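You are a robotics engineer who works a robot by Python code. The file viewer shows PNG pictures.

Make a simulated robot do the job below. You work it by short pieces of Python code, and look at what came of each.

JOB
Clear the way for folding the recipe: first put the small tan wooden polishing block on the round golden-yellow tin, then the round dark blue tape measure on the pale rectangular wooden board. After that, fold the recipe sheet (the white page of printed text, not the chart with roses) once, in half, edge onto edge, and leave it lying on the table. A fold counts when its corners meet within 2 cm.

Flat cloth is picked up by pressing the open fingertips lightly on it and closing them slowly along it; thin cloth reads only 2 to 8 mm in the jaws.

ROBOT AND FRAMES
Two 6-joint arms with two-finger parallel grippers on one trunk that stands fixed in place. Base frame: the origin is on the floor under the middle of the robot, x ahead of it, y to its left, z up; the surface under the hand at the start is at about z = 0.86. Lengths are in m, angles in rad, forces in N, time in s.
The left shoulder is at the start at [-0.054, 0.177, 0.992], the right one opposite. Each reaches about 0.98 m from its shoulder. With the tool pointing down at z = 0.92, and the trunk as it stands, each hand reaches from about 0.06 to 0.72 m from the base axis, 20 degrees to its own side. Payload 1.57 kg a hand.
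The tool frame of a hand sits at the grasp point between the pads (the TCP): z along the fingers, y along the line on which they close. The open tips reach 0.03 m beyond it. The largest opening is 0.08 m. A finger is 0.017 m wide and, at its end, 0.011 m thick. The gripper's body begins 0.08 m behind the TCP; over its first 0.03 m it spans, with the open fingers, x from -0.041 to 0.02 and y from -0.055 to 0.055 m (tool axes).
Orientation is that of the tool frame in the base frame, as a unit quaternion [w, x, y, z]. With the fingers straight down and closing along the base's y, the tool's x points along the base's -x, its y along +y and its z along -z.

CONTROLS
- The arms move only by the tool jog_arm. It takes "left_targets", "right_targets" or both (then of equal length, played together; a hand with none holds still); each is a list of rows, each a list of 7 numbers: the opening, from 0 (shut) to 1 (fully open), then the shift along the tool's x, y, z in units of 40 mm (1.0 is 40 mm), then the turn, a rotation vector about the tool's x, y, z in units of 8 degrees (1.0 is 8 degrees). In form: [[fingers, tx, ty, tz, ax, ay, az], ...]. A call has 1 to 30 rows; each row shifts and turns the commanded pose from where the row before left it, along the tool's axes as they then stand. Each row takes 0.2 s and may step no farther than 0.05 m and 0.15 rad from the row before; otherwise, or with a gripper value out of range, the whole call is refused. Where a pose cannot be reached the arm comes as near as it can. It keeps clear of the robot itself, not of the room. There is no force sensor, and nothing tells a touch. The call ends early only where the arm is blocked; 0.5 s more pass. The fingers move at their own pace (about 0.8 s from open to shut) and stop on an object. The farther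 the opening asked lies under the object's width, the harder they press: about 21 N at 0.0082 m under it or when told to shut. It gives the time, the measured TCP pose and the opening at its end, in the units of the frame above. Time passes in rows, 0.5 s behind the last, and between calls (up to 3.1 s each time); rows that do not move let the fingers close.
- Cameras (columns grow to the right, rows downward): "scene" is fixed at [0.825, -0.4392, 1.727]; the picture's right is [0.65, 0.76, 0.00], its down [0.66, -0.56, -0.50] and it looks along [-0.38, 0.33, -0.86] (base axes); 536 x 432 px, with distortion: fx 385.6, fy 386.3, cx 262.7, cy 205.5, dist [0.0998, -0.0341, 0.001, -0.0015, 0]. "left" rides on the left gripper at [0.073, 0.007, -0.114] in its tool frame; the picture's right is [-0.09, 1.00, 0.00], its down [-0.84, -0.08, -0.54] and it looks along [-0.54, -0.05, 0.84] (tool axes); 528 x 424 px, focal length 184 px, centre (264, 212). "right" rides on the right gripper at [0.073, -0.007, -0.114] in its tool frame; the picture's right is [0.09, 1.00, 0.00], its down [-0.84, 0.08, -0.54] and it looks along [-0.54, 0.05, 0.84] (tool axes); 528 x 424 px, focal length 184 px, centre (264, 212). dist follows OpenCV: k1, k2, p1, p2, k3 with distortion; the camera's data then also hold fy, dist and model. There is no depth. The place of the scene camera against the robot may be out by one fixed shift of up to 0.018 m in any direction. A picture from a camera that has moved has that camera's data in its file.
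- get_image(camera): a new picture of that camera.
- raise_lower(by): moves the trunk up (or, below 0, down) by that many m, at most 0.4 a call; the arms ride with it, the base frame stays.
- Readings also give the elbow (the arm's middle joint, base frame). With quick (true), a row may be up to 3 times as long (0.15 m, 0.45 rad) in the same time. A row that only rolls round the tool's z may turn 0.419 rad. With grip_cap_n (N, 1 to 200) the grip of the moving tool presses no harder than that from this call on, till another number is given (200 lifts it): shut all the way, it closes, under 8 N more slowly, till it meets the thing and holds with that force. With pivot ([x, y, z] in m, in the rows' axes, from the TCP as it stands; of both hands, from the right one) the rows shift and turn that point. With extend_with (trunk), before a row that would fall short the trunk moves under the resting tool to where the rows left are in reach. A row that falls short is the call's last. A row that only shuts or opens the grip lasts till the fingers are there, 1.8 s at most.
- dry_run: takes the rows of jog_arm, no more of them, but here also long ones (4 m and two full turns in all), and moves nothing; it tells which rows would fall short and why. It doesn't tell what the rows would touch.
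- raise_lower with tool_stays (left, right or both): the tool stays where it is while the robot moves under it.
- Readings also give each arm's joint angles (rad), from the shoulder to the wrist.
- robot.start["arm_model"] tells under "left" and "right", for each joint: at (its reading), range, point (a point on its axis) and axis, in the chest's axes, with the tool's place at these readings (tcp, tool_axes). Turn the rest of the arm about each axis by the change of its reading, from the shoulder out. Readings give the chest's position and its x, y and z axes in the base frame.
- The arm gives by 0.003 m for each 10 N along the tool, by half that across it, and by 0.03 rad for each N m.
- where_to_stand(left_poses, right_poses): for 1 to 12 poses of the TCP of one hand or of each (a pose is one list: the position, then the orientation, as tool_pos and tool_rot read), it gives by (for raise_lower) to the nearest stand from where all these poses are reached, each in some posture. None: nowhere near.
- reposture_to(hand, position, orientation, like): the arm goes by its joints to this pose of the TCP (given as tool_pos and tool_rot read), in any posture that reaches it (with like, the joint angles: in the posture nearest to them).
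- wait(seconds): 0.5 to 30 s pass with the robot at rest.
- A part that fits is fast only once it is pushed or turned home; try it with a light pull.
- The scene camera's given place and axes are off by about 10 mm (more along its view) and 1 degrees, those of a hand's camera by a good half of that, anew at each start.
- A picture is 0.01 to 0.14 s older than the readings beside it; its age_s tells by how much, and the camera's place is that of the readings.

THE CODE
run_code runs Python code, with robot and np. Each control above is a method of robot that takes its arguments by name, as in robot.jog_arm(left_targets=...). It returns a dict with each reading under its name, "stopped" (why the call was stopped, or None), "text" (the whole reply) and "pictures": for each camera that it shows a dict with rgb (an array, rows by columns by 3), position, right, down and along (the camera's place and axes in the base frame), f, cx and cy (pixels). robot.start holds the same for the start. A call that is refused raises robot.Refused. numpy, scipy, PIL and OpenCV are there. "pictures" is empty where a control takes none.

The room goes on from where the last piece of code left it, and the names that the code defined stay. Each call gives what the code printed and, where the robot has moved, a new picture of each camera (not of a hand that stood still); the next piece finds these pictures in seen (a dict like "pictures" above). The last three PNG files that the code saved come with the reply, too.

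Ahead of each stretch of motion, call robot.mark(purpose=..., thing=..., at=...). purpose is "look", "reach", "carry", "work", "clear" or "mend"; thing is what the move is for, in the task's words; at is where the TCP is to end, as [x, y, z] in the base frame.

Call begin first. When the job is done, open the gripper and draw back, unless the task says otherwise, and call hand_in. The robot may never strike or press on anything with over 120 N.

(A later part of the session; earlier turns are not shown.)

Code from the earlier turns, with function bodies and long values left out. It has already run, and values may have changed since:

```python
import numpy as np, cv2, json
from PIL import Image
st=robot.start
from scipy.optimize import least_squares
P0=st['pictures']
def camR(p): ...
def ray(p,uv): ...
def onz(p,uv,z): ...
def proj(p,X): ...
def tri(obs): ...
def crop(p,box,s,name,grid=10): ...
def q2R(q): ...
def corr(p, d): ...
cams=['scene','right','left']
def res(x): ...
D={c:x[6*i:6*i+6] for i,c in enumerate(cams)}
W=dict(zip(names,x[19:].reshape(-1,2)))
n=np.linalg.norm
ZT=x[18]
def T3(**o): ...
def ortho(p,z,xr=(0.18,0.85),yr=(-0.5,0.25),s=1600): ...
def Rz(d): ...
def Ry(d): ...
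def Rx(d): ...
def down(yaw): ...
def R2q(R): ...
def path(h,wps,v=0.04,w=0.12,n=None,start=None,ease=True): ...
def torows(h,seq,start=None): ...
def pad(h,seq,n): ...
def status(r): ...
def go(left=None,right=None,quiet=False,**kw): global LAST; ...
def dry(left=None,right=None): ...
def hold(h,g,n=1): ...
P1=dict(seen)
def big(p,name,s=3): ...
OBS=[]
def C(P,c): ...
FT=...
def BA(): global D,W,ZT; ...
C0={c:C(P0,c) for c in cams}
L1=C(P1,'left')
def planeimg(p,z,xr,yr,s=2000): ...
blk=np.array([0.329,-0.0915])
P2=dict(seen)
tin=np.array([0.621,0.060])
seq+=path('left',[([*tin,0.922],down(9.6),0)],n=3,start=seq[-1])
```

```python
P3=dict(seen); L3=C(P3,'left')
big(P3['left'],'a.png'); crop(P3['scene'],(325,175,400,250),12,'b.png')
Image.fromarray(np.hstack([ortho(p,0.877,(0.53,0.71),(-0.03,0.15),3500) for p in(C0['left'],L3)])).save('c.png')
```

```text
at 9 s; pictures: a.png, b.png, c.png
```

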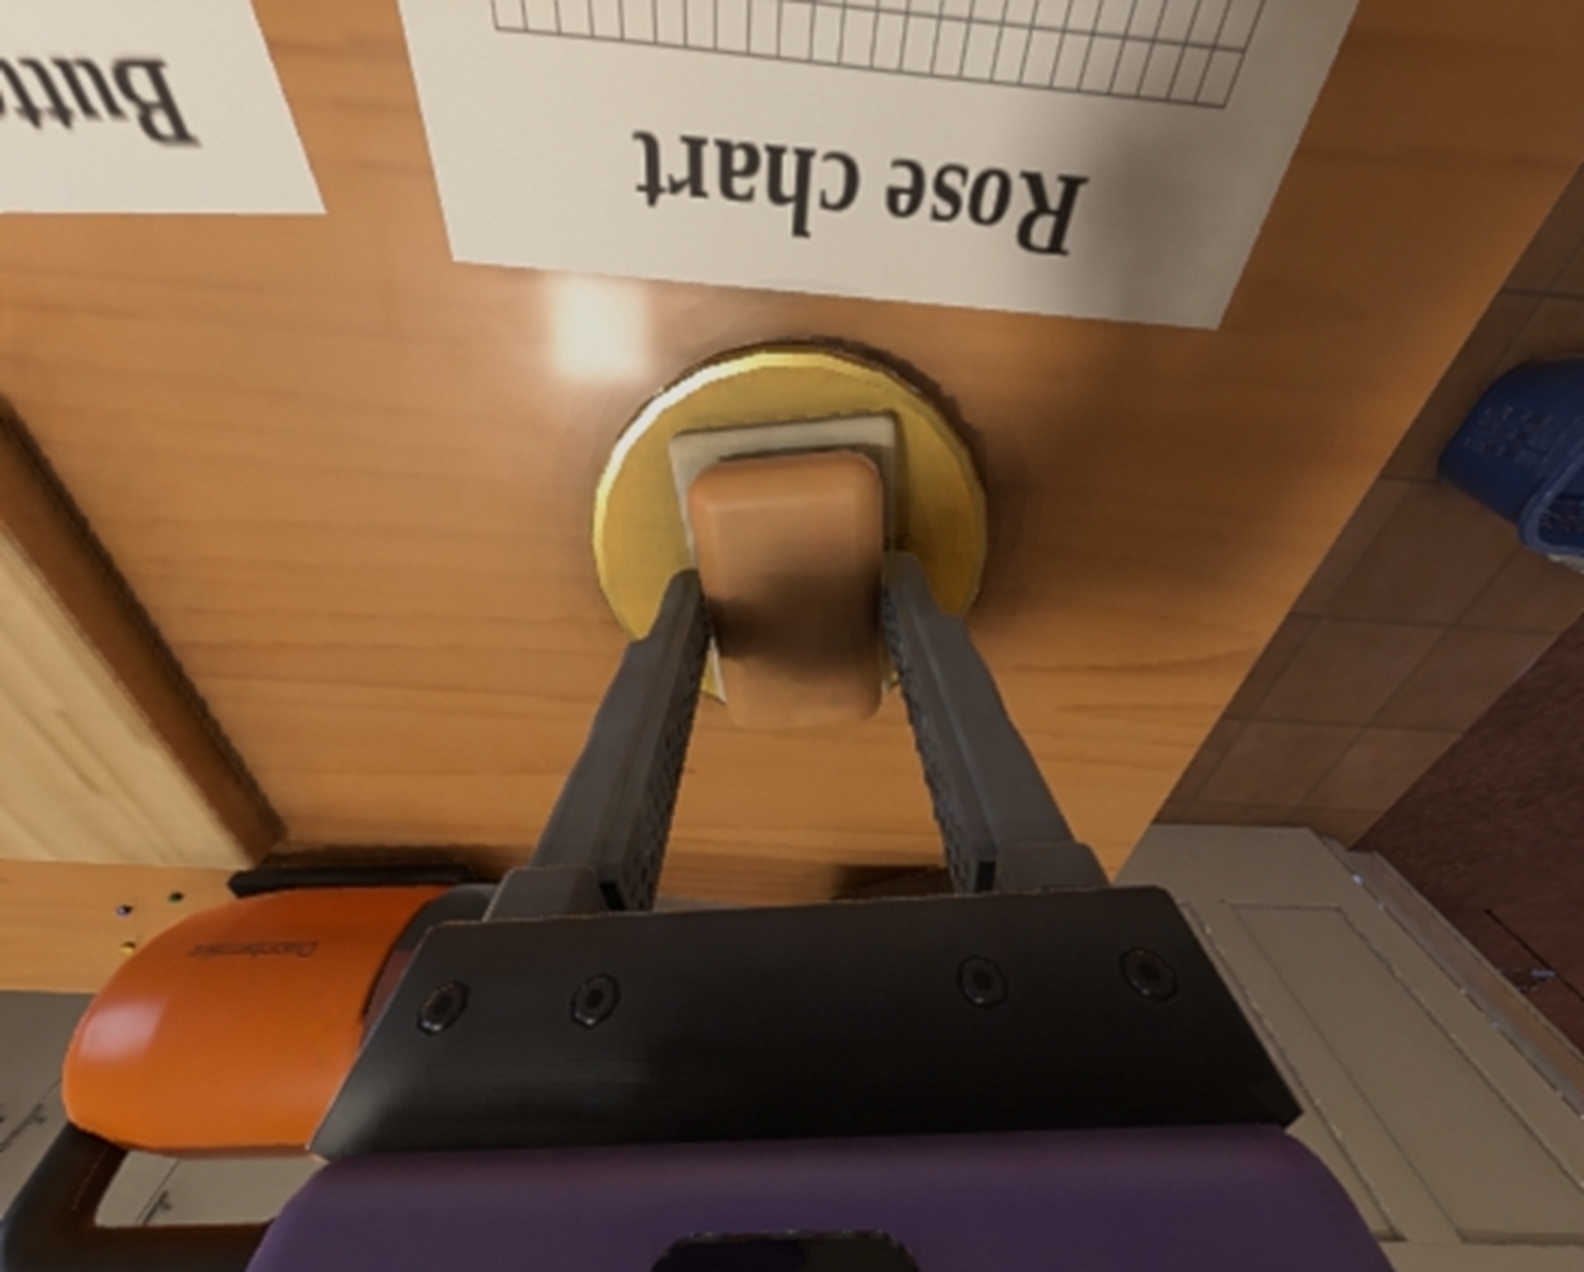

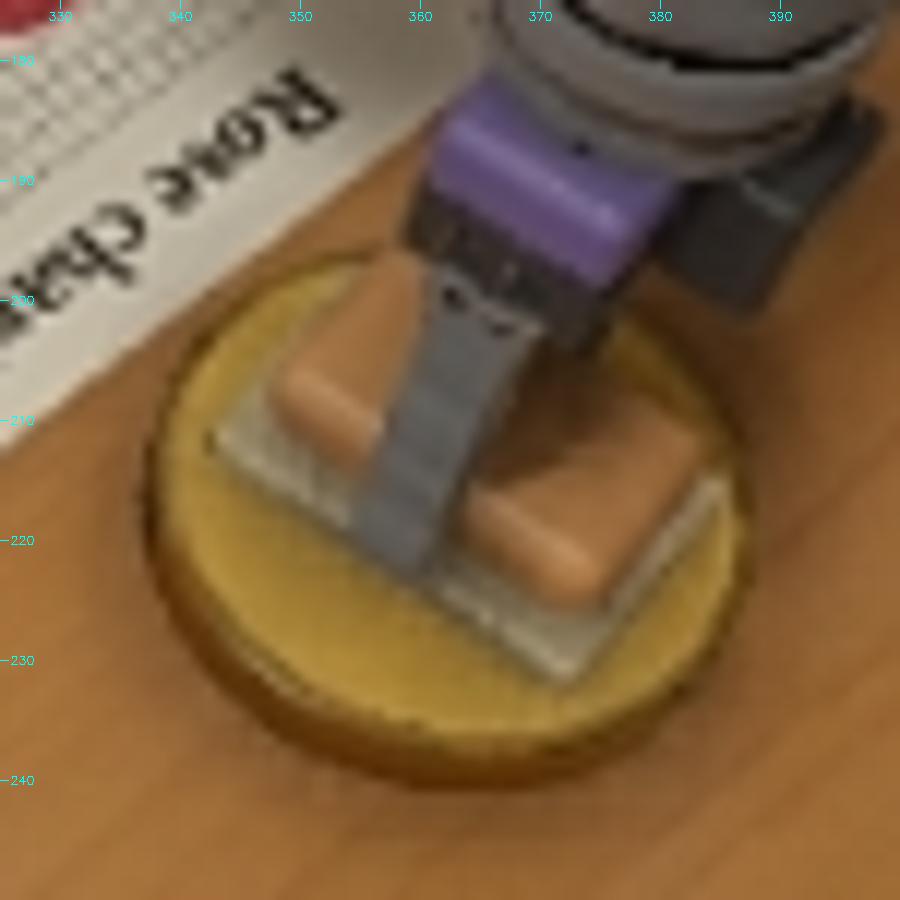

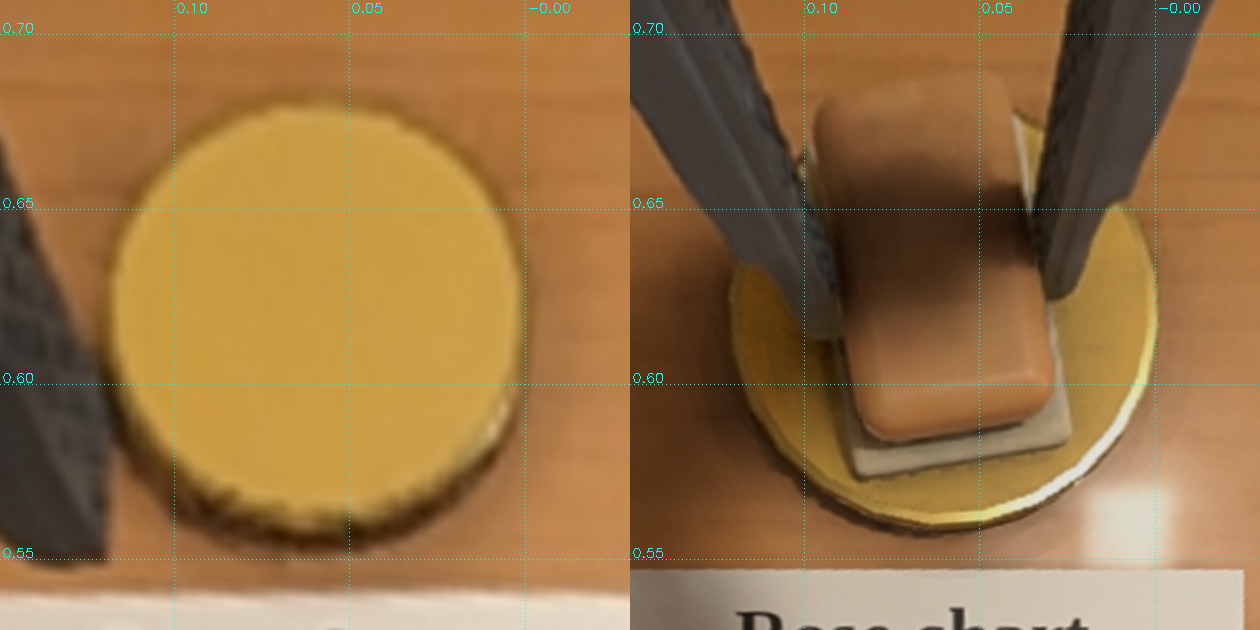

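```python
for k,uv in dict(rFL=(327,213),cFR=(453,260),cFL=(1218,329)).items(): OBS.append(('left',P3['left'],k,np.array(uv)/3))
for k,uv in dict(rNL=(280.3,78.6),cNR=(348.5,97.5)).items(): OBS.append(('left',P2['left'],k,np.array(uv)))
robot.mark(purpose='clear',thing='polishing block',at=[0.56,0.03,1.02])
seq=hold('left',0.9,1)
seq+=path('left',[([*tin,0.965],down(9.6),0.9),([0.56,0.03,1.02],down(9.6),0.9)],start=seq[-1])
go(left=seq)
tape=np.array([0.322,-0.2945])
robot.mark(purpose='reach',thing='tape measure',at=[*tape,0.891])
r=go(right=path('right',[([0.33,-0.303,1.0],down(-46),1),([*tape,0.945],down(-51),1)]))
```

```text
left pos [0.5592 0.031  1.0208] err [-0.8  1.   0.8] rot err [-0.09 -0.24 -0.08] w 0.0722 q [-0.248, 0.534, 0.0, 1.456, -0.033, 1.428, 0.415]
right pos [ 0.4099 -0.3859  1.1383] err [0. 0. 0.] rot err [0. 0. 0.] w 0.0798 q [0.476, 0.159, 0.0, 1.285, 0.066, 1.443, -0.48]
t 10.7 stopped None chest [-0.0835, -0.0002, 0.9979]
left pos [0.5602 0.031  1.0204] err [0.2 1.  0.4] rot err [-0.1  -0.12 -0.08] w 0.0722 q [-0.246, 0.539, 0.0, 1.452, -0.031, 1.429, 0.414]
right pos [ 0.3226 -0.2955  0.9439] err [ 0.6 -1.  -1.1] rot err [ 0.1  -0.05  0.18] w 0.0798 q [0.33, -0.079, 0.0, 1.951, 0.049, 1.435, 0.555]
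t 13.2 stopped None chest [-0.0836, -0.0002, 0.9979]
at 13 s; pictures: scene, right, left
```

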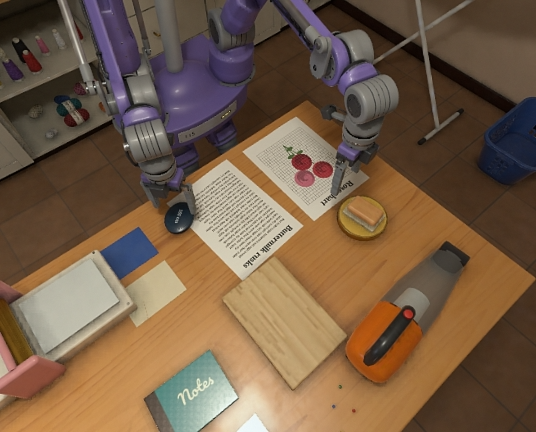

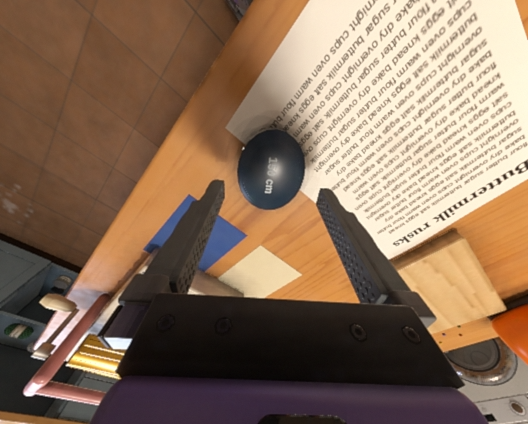

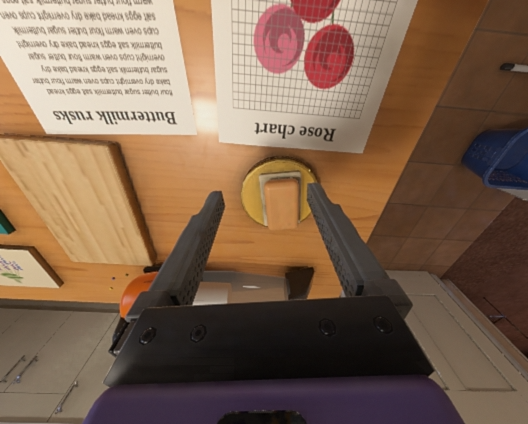

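```python
P4=dict(seen)
big(P4['right'],'a.png'); big(P4['left'],'b.png')
Image.fromarray(np.hstack([ortho(p,0.867,(0.25,0.42),(-0.37,-0.22),3500) for p in(C0['right'],C(P4,'right'),C(P1,'left'))])).save('c.png')
```

```text
at 13 s; pictures: a.png, b.png, c.png
```

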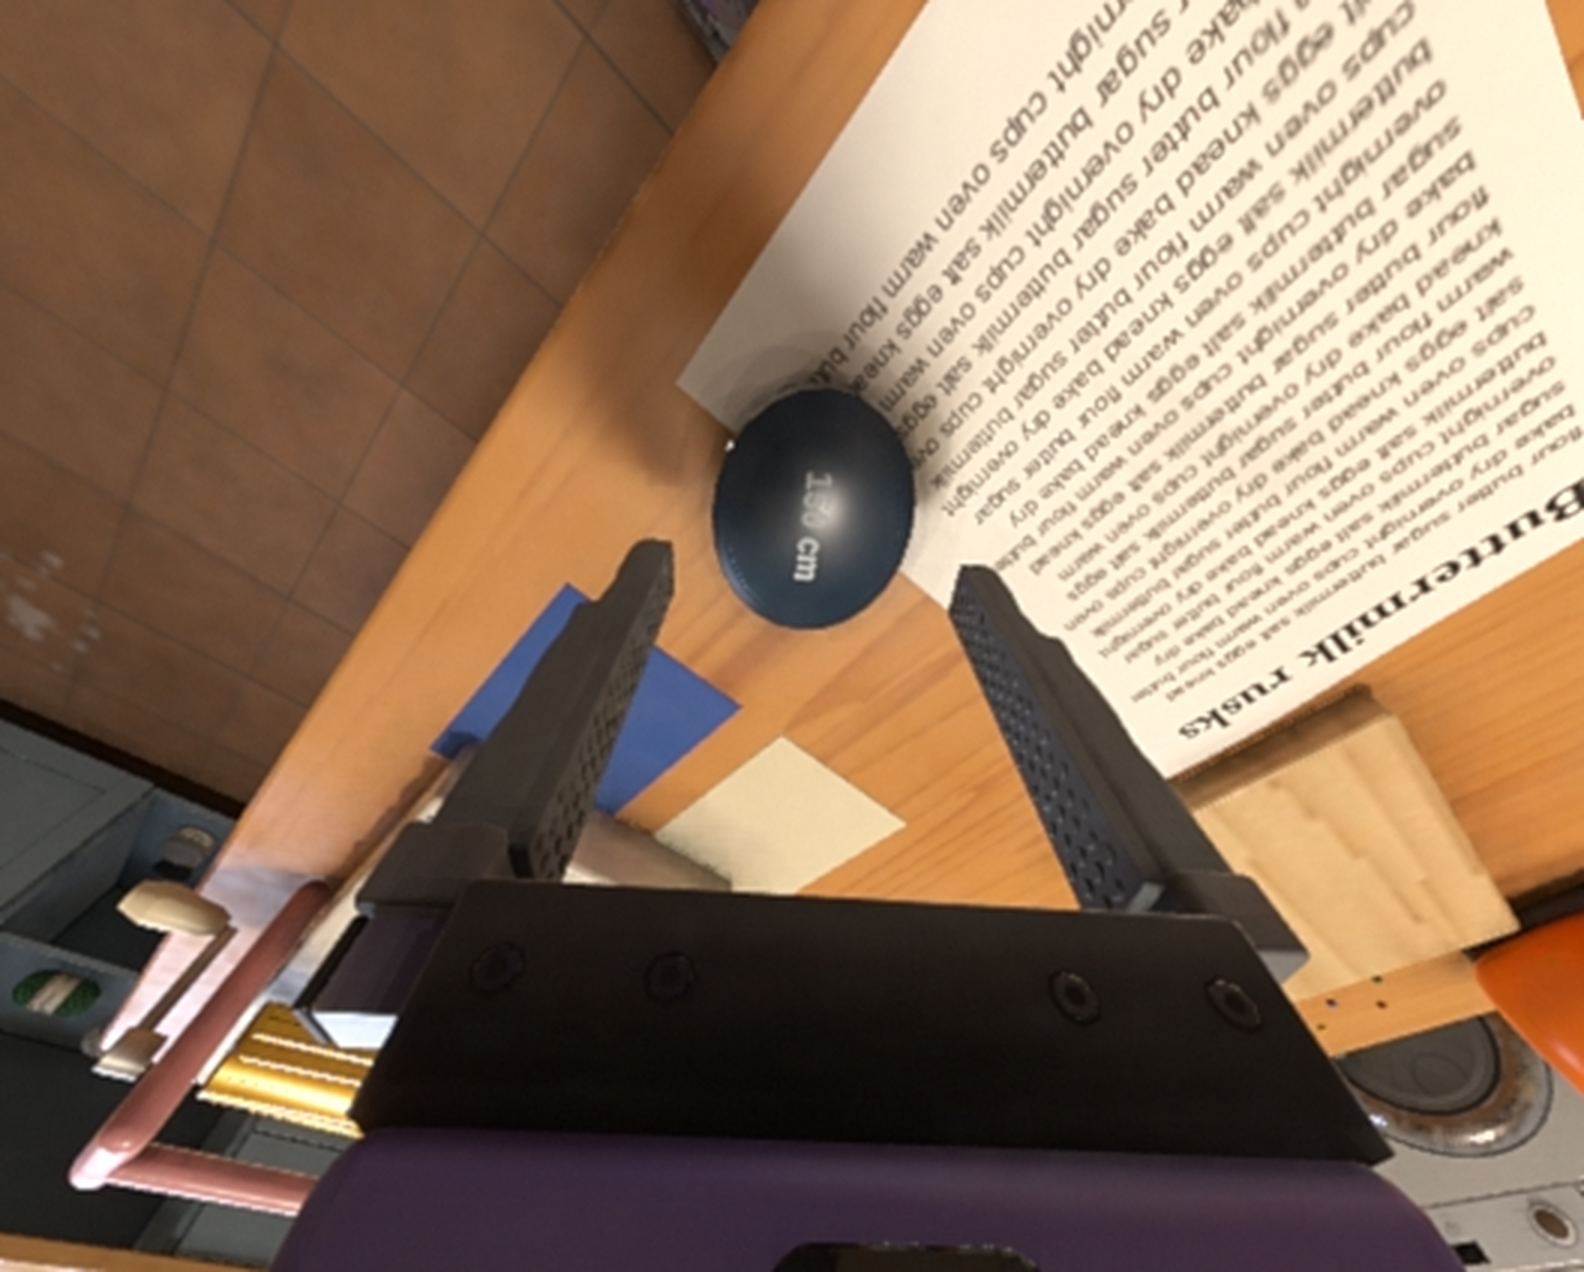

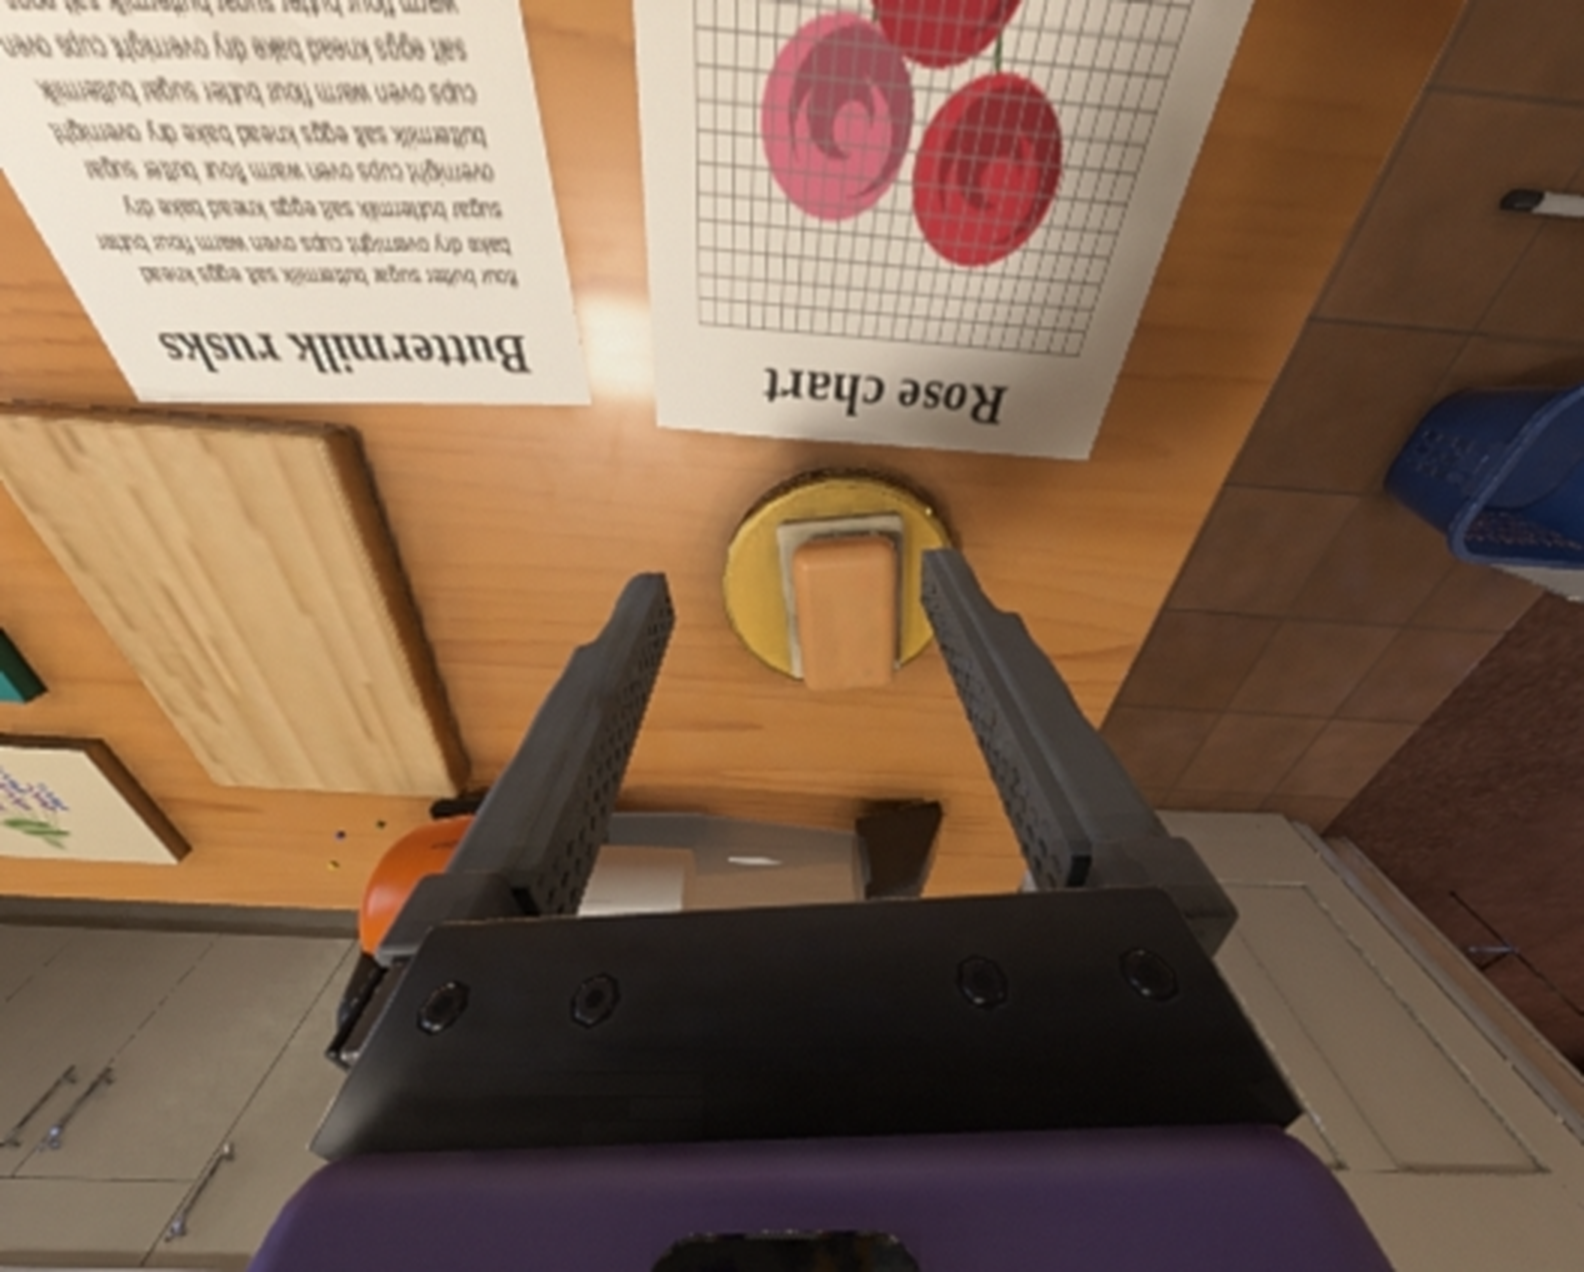

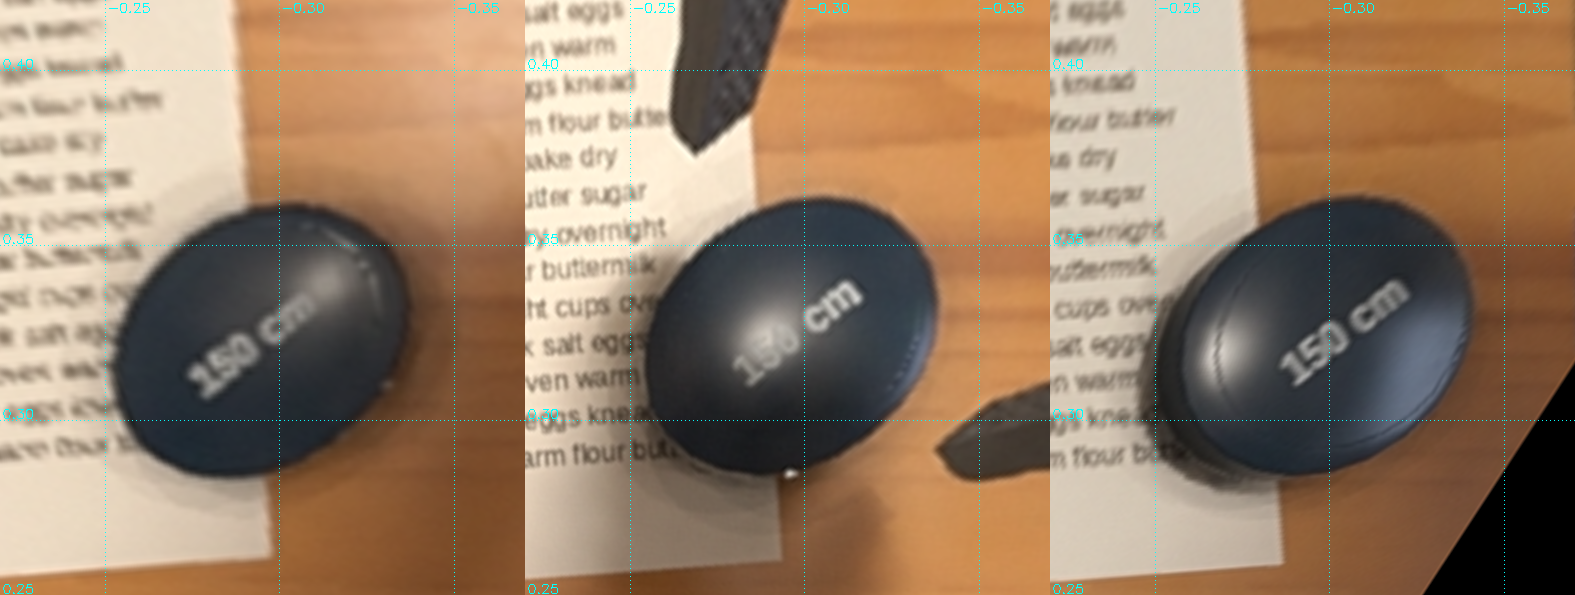

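```python
for k,uv in dict(rNR=(676,382),bNL=(567,583),bFL=(742,707),kNL=(782,737),kFL=(907,824)).items(): OBS.append(('right',P4['right'],k,np.array(uv)/3))
for k,uv in dict(rFL=(591,405),rFR=(138,401),cFR=(657,427),cFL=(1088,459)).items(): OBS.append(('left',P4['left'],k,np.array(uv)/3))
BA(); C0={c:C(P0,c) for c in cams}
print('text',tri([(C0['scene'],np.array((178.8,216.2))),(C0['right'],np.array((327.5,87.5))),(C0['left'],np.array((84.3,85))),(C(P1,'left'),np.array((208,460))/3),(C(P4,'right'),np.array((812,527))/3)]))
for z in(0.865,0.870):
  for p in(C0['right'],C(P4,'right'),C0['scene']):
    a,X,Y=planeimg(p,z,(0.26,0.39),(-0.36,-0.23)); a=a.astype(int)
    m=((a[...,0]<75)&(a[...,2]>=a[...,0]-6)).astype('u1'); m=cv2.morphologyEx(m,cv2.MORPH_OPEN,np.ones((5,5),'u1'))
    cs,_=cv2.findContours(m,cv2.RETR_EXTERNAL,cv2.CHAIN_APPROX_NONE); c=max(cs,key=cv2.contourArea); (u,v),(a1,a2),ang=cv2.fitEllipse(cv2.convexHull(c))
    print(z,round(0.39-v/2000,4),round(-0.23-u/2000,4),round(a1/2000,4),round(a2/2000,4),round(ang,1))
print('board',T3(scene=(667/3,895/3),right=(847/3,620/3),left=(384/3,606/3)),tri([(C0['scene'],np.array((820,768))/3),(C0['left'],np.array((567,593))/3),(C(P4,'left'),np.array((325,437))/3),(C(P4,'right'),np.array((1385,718))/3)]))
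```

```text
cost 28.52235094341929 ZT 0.857904952488306 sd 0.001549258629545082
{'scene': array([ 0.0076,  0.0059, -0.0038,  0.0156, -0.0104, -0.0033]), 'right': array([-0.0047, -0.0015,  0.0031,  0.0023, -0.0085,  0.005 ]), 'left': array([-0.0017, -0.0018, -0.001 ,  0.002 ,  0.0052,  0.0002])}
{'bFL': array([ 0.3669, -0.3848]), 'bNL': array([ 0.2734, -0.3851]), 'cFL': array([0.5477, 0.1751]), 'cFR': array([ 0.5475, -0.0348]), 'cNL': array([0.2511, 0.176 ]), 'cNR': array([ 0.2521, -0.0347]), 'kFL': array([ 0.4866, -0.3846]), 'kFR': array([ 0.4874, -0.5139]), 'kNL': array([ 0.3929, -0.385 ]), 'rFL': array([ 0.5399, -0.0647]), 'rFR': array([ 0.5548, -0.2741]), 'rNL': array([ 0.2451, -0.0856]), 'rNR': array([ 0.2594, -0.2948])}
maxres 1.8394085126165578 finger [-0.1569 -0.2326 -0.6837  0.1074  0.3164 -0.7552]
0.2096419480643741 0.210011451757094 0.29562871336423324 0.2961433634162879 0.2953942074067642 0.2099527778513671
text (array([ 0.3222, -0.2946,  0.8757]), [array([-0.1, -0.2]), array([-0.2,  0.2]), array([-0.1,  0.2]), array([ 0.4, -0.2]), array([ 0.1, -0. ])])
0.865 0.3226 -0.2926 0.0696 0.088 54.0
0.865 0.3245 -0.2959 0.0708 0.0893 52.7
0.865 0.3204 -0.2933 0.0707 0.0899 48.6
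0.87 0.3228 -0.294 0.0688 0.0867 53.9
0.87 0.3231 -0.2946 0.0688 0.0871 52.7
0.87 0.3234 -0.2941 0.0702 0.0895 48.5
board (array([ 0.5617, -0.3371,  0.8716]), [array([-0.4,  0. ]), array([ 0.2, -0.3]), array([0.3, 0.5])]) (array([ 0.561 , -0.1824,  0.8739]), [array([0.5, 0.5]), array([-0.9, -0.1]), array([-0.8, -0. ]), array([ 1.3, -1.6])])
at 13 s; pictures: none, as the robot has not moved
```

```python
tape=np.array([0.3227,-0.2938])
robot.mark(purpose='reach',thing='tape measure',at=[*tape,0.8915])
seq=path('right',[([*tape,0.8915],down(-52),1)],n=5)
seq+=[(seq[-1][0],seq[-1][1],0.0)]
r=go(right=seq,grip_cap_n=12)
```

```text
left pos [0.5604 0.0309 1.0203] err [0.4 0.9 0.3] rot err [-0.1  -0.12 -0.08] w 0.0722 q [-0.246, 0.539, 0.0, 1.452, -0.031, 1.429, 0.414]
right pos [ 0.3224 -0.2947  0.8925] err [-0.3 -0.9  1. ] rot err [ 0.1  -0.05  0.15] w 0.0708 q [0.321, 0.026, 0.0, 2.143, 0.047, 1.435, 0.581]
t 15.6 stopped None chest [-0.0835, -0.0003, 0.998]
at 16 s; pictures: scene, right
```

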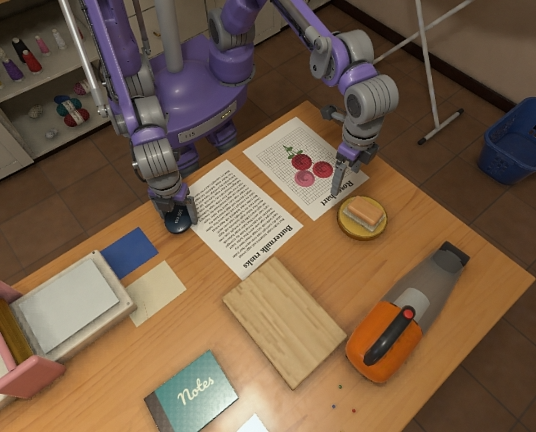

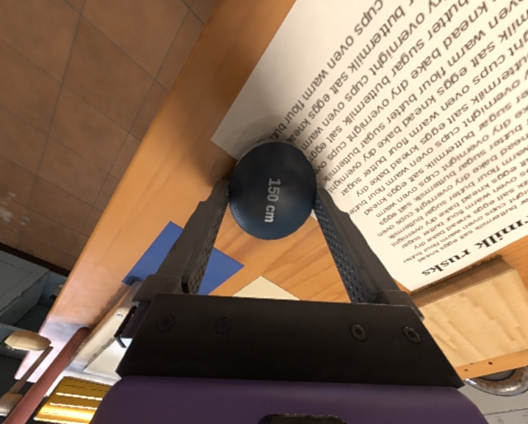

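```python
P5=dict(seen)
brd=np.array([0.668,-0.26])
robot.mark(purpose='carry',thing='tape measure',at=[*brd,0.908])
seq=path('right',[([0.325,-0.294,0.925],down(-52),0),([0.39,-0.288,0.958],down(-52),0),([0.62,-0.265,0.958],down(-52),0),([*brd,0.926],down(-52),0)],v=0.035)
seq+=path('right',[([*brd,0.908],down(-52),0)],n=3,start=seq[-1])
dry(right=seq)
r=go(right=seq)
```

```text
every row is in reach
left pos [0.56   0.0312 1.0205] err [0.  1.2 0.5] rot err [-0.1  -0.12 -0.08] w 0.0722 q [-0.246, 0.539, 0.0, 1.454, -0.031, 1.429, 0.414]
right pos [ 0.6694 -0.2604  0.9119] err [ 1.4 -0.4  3.9] rot err [ 0.05 -0.15  0.15] w 0.0708 q [0.12, 1.0, 0.0, 1.4, 0.017, 1.428, 0.785]
t 19.2 stopped None chest [-0.0839, -0.0001, 0.9981]
at 19 s; pictures: scene, right
```

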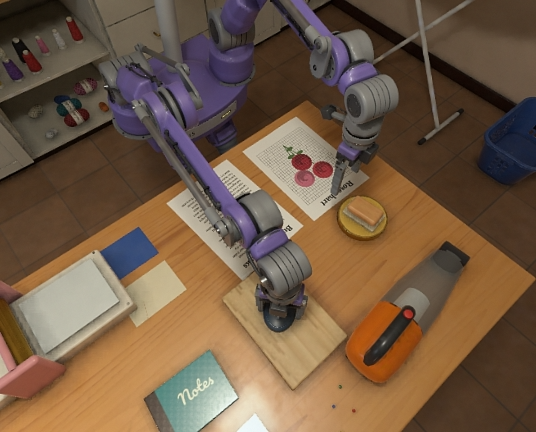

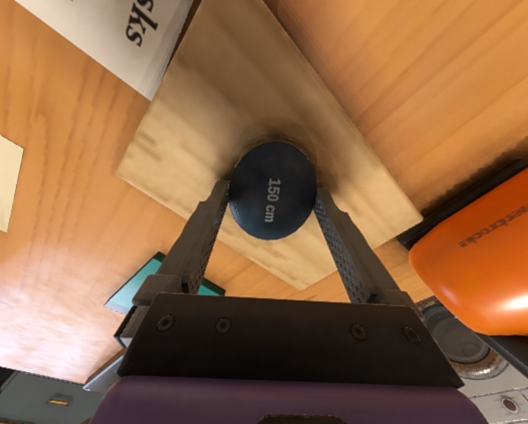

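```python
P6=dict(seen)
th=np.degrees(np.arctan2(*((W['rFL']+W['rFR']-W['rNL']-W['rNR'])[::-1]))); print('sheet angle',th)
U=np.array([np.cos(np.radians(th)),np.sin(np.radians(th)),0]); V=np.array([-U[1],U[0],0]); Z=np.array([0,0,1.])
def tilt(t,side=-1,a=None):
    # closing along the sheet's length; t>0: fingers point away from the robot
    a=th if a is None else a
    return Rz(a)@Ry(-t)@down(90*side)
print(tilt(30))
for side in(-1,1):
  for t in(20,30,40,50):
    R=tilt(t,side); tip=np.array([0.224,-0.192,0.859]); p=tip-0.03*R[:,2]
    R2=tilt(t,side); p2=np.array([0.285,-0.188,0.859])-0.03*R[:,2]
    print(side,t,end=' ')
    dry(right=[([0.6,-0.26,1.0],down(-52),1),([0.4,-0.2,1.0],tilt(0,side),1),(p2,R2,1),(p,R,1)])
    print('   stand',robot.where_to_stand(right_poses=[list(map(float,p))+list(map(float,R2q(R)))])['text'])
for t in(-20,-30,-40,-50):
    R=tilt(t); p=np.array([0.47,-0.175,0.87])-0.03*R[:,2]
    print(t,end=' '); dry(right=[([0.6,-0.26,1.0],down(-52),1),([0.4,-0.2,1.0],tilt(0),1),(p,R,1)])
```

```text
sheet angle 4.030836923329369
[[-0.0703  0.8639  0.4988]
 [ 0.9975  0.0609  0.0351]
 [-0.      0.5    -0.866 ]]
-1 20 every row is in reach
   stand by: -0.1
-1 30 every row is in reach
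   stand by: None
-1 40 right hand would fall short: row 4 (row 4: the arm would meet the robot's body; short by 0.055 m and 0.0 rad; no clear posture reaches the last pose from here; it does with the tool turned by [-0.017, 0.262, 0.0] rad about the base axes; with extend_with the robot looks for a place from which the rows are in reach)
   stand by: None
-1 50 right hand would fall short: row 3, 4 (row 3: the arm would meet the robot's body; short by 0.019 m and 0.087 rad; no clear posture reaches the last pose from here; it does with the tool turned by [-0.035, 0.524, 0.0] rad about the base axes; with extend_with the robot looks for a place from which the rows are in reach)
   stand by: None
1 20 every row is in reach
   stand by: -0.1
1 30 every row is in reach
   stand by: None
1 40 right hand would fall short: row 4 (row 4: the arm would meet the robot's body; short by 0.054 m and 0.0 rad; no clear posture reaches the last pose from here; it does with the tool turned by [-0.157, 0.175, -0.122] rad about the base axes; with extend_with the robot looks for a place from which the rows are in reach)
   stand by: None
1 50 right hand would fall short: row 3, 4 (row 3: the arm would meet the robot's body; short by 0.019 m and 0.087 rad; no clear posture reaches the last pose from here; it does with the tool turned by [-0.035, 0.524, 0.0] rad about the base axes; with extend_with the robot looks for a place from which the rows are in reach)
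   stand by: None
-20 every row is in reach
-30 every row is in reach
-40 right hand would fall short: row 3 (row 3: joint 5 at its end (1 is at the shoulder); short by 0.019 m and 0.105 rad; no clear posture reaches the last pose from here; it does with the tool turned by [0.157, -0.175, -0.122] rad about the base axes; with extend_with the robot looks for a place from which the rows are in reach)
-50 right hand would fall short: row 3 (row 3: joint 5 at its end (1 is at the shoulder); short by 0.041 m and 0.279 rad; no clear posture reaches the last pose from here; it does with the tool turned by [0.262, -0.349, -0.279] rad about the base axes; with extend_with the robot looks for a place from which the rows are in reach)
at 19 s; pictures: scene
```

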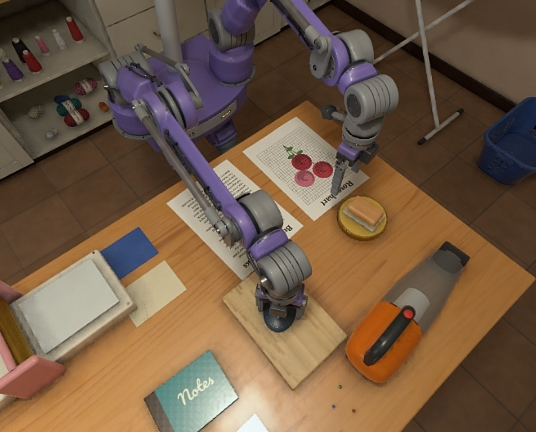

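```python
for p,pts in((C(P1,'left'),[(0,68),(400,113),(700,141),(1000,167),(1400,203)]),(C(P4,'right'),[(757,3),(680,128),(560,312),(400,560)])):
    print([onz(p,np.array(q)/3,ZT)[:2] for q in pts])
def pose_up(up,t,w,a=None):
    R=tilt(t,a=a); return (np.array(up)-0.03*R[:,2]-w/2*R[:,1],R,w/0.08)
Nmid=np.r_[(W['rNL']+W['rNR'])/2,ZT]; Fmid=np.r_[(W['rFL']+W['rFR'])/2,ZT]; print(Nmid,Fmid)
A=Nmid+0.027*U; B=A-U*(A[0]-0.227)/U[0]; print(A,B)
for t in(26,28,30,32,34):
    print(t,end=' ')
    dry(right=[([*brd,0.97],down(-52),1),pose_up(A+0.08*Z+0.01*U,t,0.08),pose_up(A-0.003*Z,t,0.08),pose_up(B-0.003*Z,t,0.08),pose_up(B-0.003*Z,t,0.05),pose_up(B-0.003*Z,t,0.0),pose_up(B+0.05*Z,t-10,0.0)])
```

```text
[array([ 0.2215, -0.3177]), array([ 0.2223, -0.2101]), array([ 0.2217, -0.1245]), array([ 0.2206, -0.0353]), array([0.2194, 0.0898])]
[array([ 0.2214, -0.2127]), array([ 0.2219, -0.2441]), array([ 0.2213, -0.304 ]), array([ 0.2206, -0.4219])]
[ 0.2522 -0.1902  0.8579] [ 0.5474 -0.1694  0.8579]
[ 0.2792 -0.1883  0.8579] [ 0.227  -0.192   0.8579]
26 right hand would fall short: row 1, 4 (row 1: the arm is stretched; short by 0.006 m and 0.0 rad; another posture of the arm reaches the last pose; with extend_with the robot looks for a place from which the rows are in reach)
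28 right hand would fall short: row 1, 4, 5 (row 1: the arm is stretched; short by 0.006 m and 0.0 rad; another posture of the arm reaches the last pose; with extend_with the robot looks for a place from which the rows are in reach)
30 right hand would fall short: row 1, 4, 5 (row 1: the arm is stretched; short by 0.006 m and 0.0 rad; another posture of the arm reaches the last pose; with extend_with the robot looks for a place from which the rows are in reach)
32 right hand would fall short: row 1, 3, 4, 5, 6 (row 1: the arm is stretched; short by 0.006 m and 0.0 rad; another posture of the arm reaches the last pose; with extend_with the robot looks for a place from which the rows are in reach)
34 right hand would fall short: row 1, 3, 4, 5, 6 (row 1: the arm is stretched; short by 0.006 m and 0.0 rad; another posture of the arm reaches the last pose; with extend_with the robot looks for a place from which the rows are in reach)
at 19 s; pictures: scene
```

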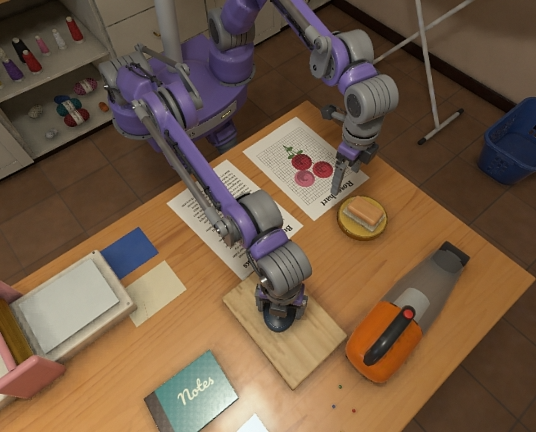

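```python
def lean(t,phi,a=None): return tilt(t,a=a)@Ry(phi)
print(lean(30,20)[:,2])
def pose_up(up,t,w,phi=0,a=None):
    R=lean(t,phi,a); return (np.array(up)-0.03*R[:,2]-w/2*R[:,1],R,w/0.08)
def dryq(**k):
    S={h:s for h,s in k.items()}
    r=robot.dry_run(**{h+'_targets':torows(h,s) for h,s in S.items()}); return r['text'][:150]
for t,phi in((26,0),(28,0),(30,0),(35,15),(35,25),(40,30),(40,40),(45,40),(45,50),(50,50)):
    print(t,phi,dryq(right=[([0.65,-0.26,0.96],down(-52),1),pose_up(A+0.1*Z+0.05*U,t,0.08,phi),pose_up(A-0.002*Z,t,0.08,phi),pose_up(B-0.002*Z,t,0.0,phi),pose_up(B-0.002*Z,t,0.03,phi),pose_up(B-0.002*Z,t,0.04,phi),pose_up(B-0.002*Z,t,0.05,phi)]))
```

```text
[ 0.4446  0.3742 -0.8138]
26 0 every row is in reach
28 0 right hand would fall short: row 7 (row 7: the arm would meet the robot's body; short by 0.008 m and 0.0 rad; no clear posture reaches the last pose f
30 0 right hand would fall short: row 5, 6, 7 (row 5: the arm would meet the robot's body; short by 0.007 m and 0.0 rad; no clear posture reaches the last 
35 15 right hand would fall short: row 4, 5, 6, 7 (row 4: the arm would meet the robot's body; short by 0.03 m and 0.0 rad; the last pose is in reach with t
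35 25 every row is in reach
40 30 every row is in reach
40 40 right hand would fall short: row 3, 5, 6, 7 (row 3: joint 3 at its end (1 is at the shoulder); short by 0.01 m and 0.0 rad; the last pose is in reach 
45 40 right hand would fall short: row 3, 4, 5, 6, 7 (row 3: joint 3 at its end (1 is at the shoulder); short by 0.026 m and 0.0 rad; the last pose is in re
45 50 right hand would fall short: row 3, 4, 5, 6, 7 (row 3: joint 3 at its end (1 is at the shoulder); short by 0.03 m and 0.0 rad; the last pose is in rea
50 50 right hand would fall short: row 3, 4, 5, 6, 7 (row 3: joint 3 at its end (1 is at the shoulder); short by 0.045 m and 0.0 rad; the last pose is in re
at 19 s; pictures: scene
```

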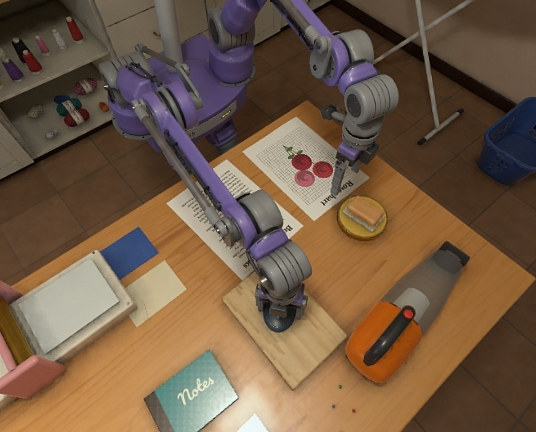

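```python
for t,w in((20,0.08),(22,0.076),(22,0.08),(24,0.076)):
    print(t,w,dryq(right=[([0.65,-0.26,0.96],down(-52),1),pose_up(A+0.1*Z+0.05*U,t,w),pose_up(A-0.002*Z,t,w),pose_up(B-0.002*Z,t,w)]))
robot.mark(purpose='clear',thing='tape measure',at=[0.655,-0.26,0.955])
seq=[([*brd,0.911],down(-52),0.0),([*brd,0.911],down(-52),1.0)]
seq+=path('right',[([*brd,0.935],down(-52),1),([0.655,-0.26,0.955],down(-52),1)],start=seq[-1],n=3)
go(right=seq,quiet=True)
TD,WD=21,0.078
pre=pose_up(A+0.012*Z,TD,WD)
robot.mark(purpose='reach',thing='recipe sheet',at=list(map(float,pose_up(A,TD,WD)[0])))
seq=path('right',[([0.55,-0.24,0.985],down(-62),1),pose_up(A+0.085*Z+0.04*U,TD-3,WD),pose_up(A+0.04*Z,TD,WD),pre])
seq=[(p,R,WD/0.08 if i>2 else 1.0) for i,(p,R,g) in enumerate(seq)]
seq=[(p,R,1.0) for p,R,g in seq]; WD=0.08
seq[-1]=pose_up(A+0.012*Z,TD,WD)
print(len(seq),dryq(right=seq))
r=go(right=seq)
```

```text
20 0.08 every row is in reach
22 0.076 every row is in reach
22 0.08 every row is in reach
24 0.076 right hand would fall short: row 4 (row 4: the arm would meet the robot's body; short by 0.003 m and 0.0 rad; no clear posture reaches the last pose f
14 every row is in reach
left pos [0.5602 0.0309 1.0204] err [0.2 0.9 0.4] rot err [-0.1  -0.12 -0.08] w 0.0722 q [-0.248, 0.539, 0.0, 1.452, -0.031, 1.429, 0.414]
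right pos [ 0.2332 -0.1931  0.8846] err [ 2.  -1.4  1. ] rot err [-0.26 -0.04  0.04] w 0.08 q [0.11, -0.536, 0.0, 2.135, 0.086, 1.066, 1.365]
t 24.1 stopped None chest [-0.0837, -0.0003, 0.9979]
at 24 s; pictures: scene, right
```

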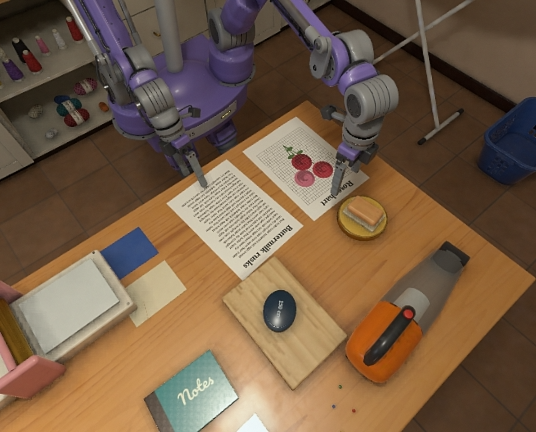

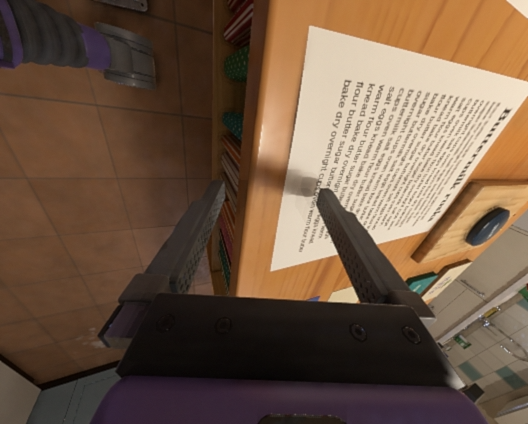

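```python
P7=dict(seen)
big(P7['right'],'a.png'); crop(P7['scene'],(140,130,320,290),7,'b.png')
```

```text
at 24 s; pictures: a.png, b.png
```

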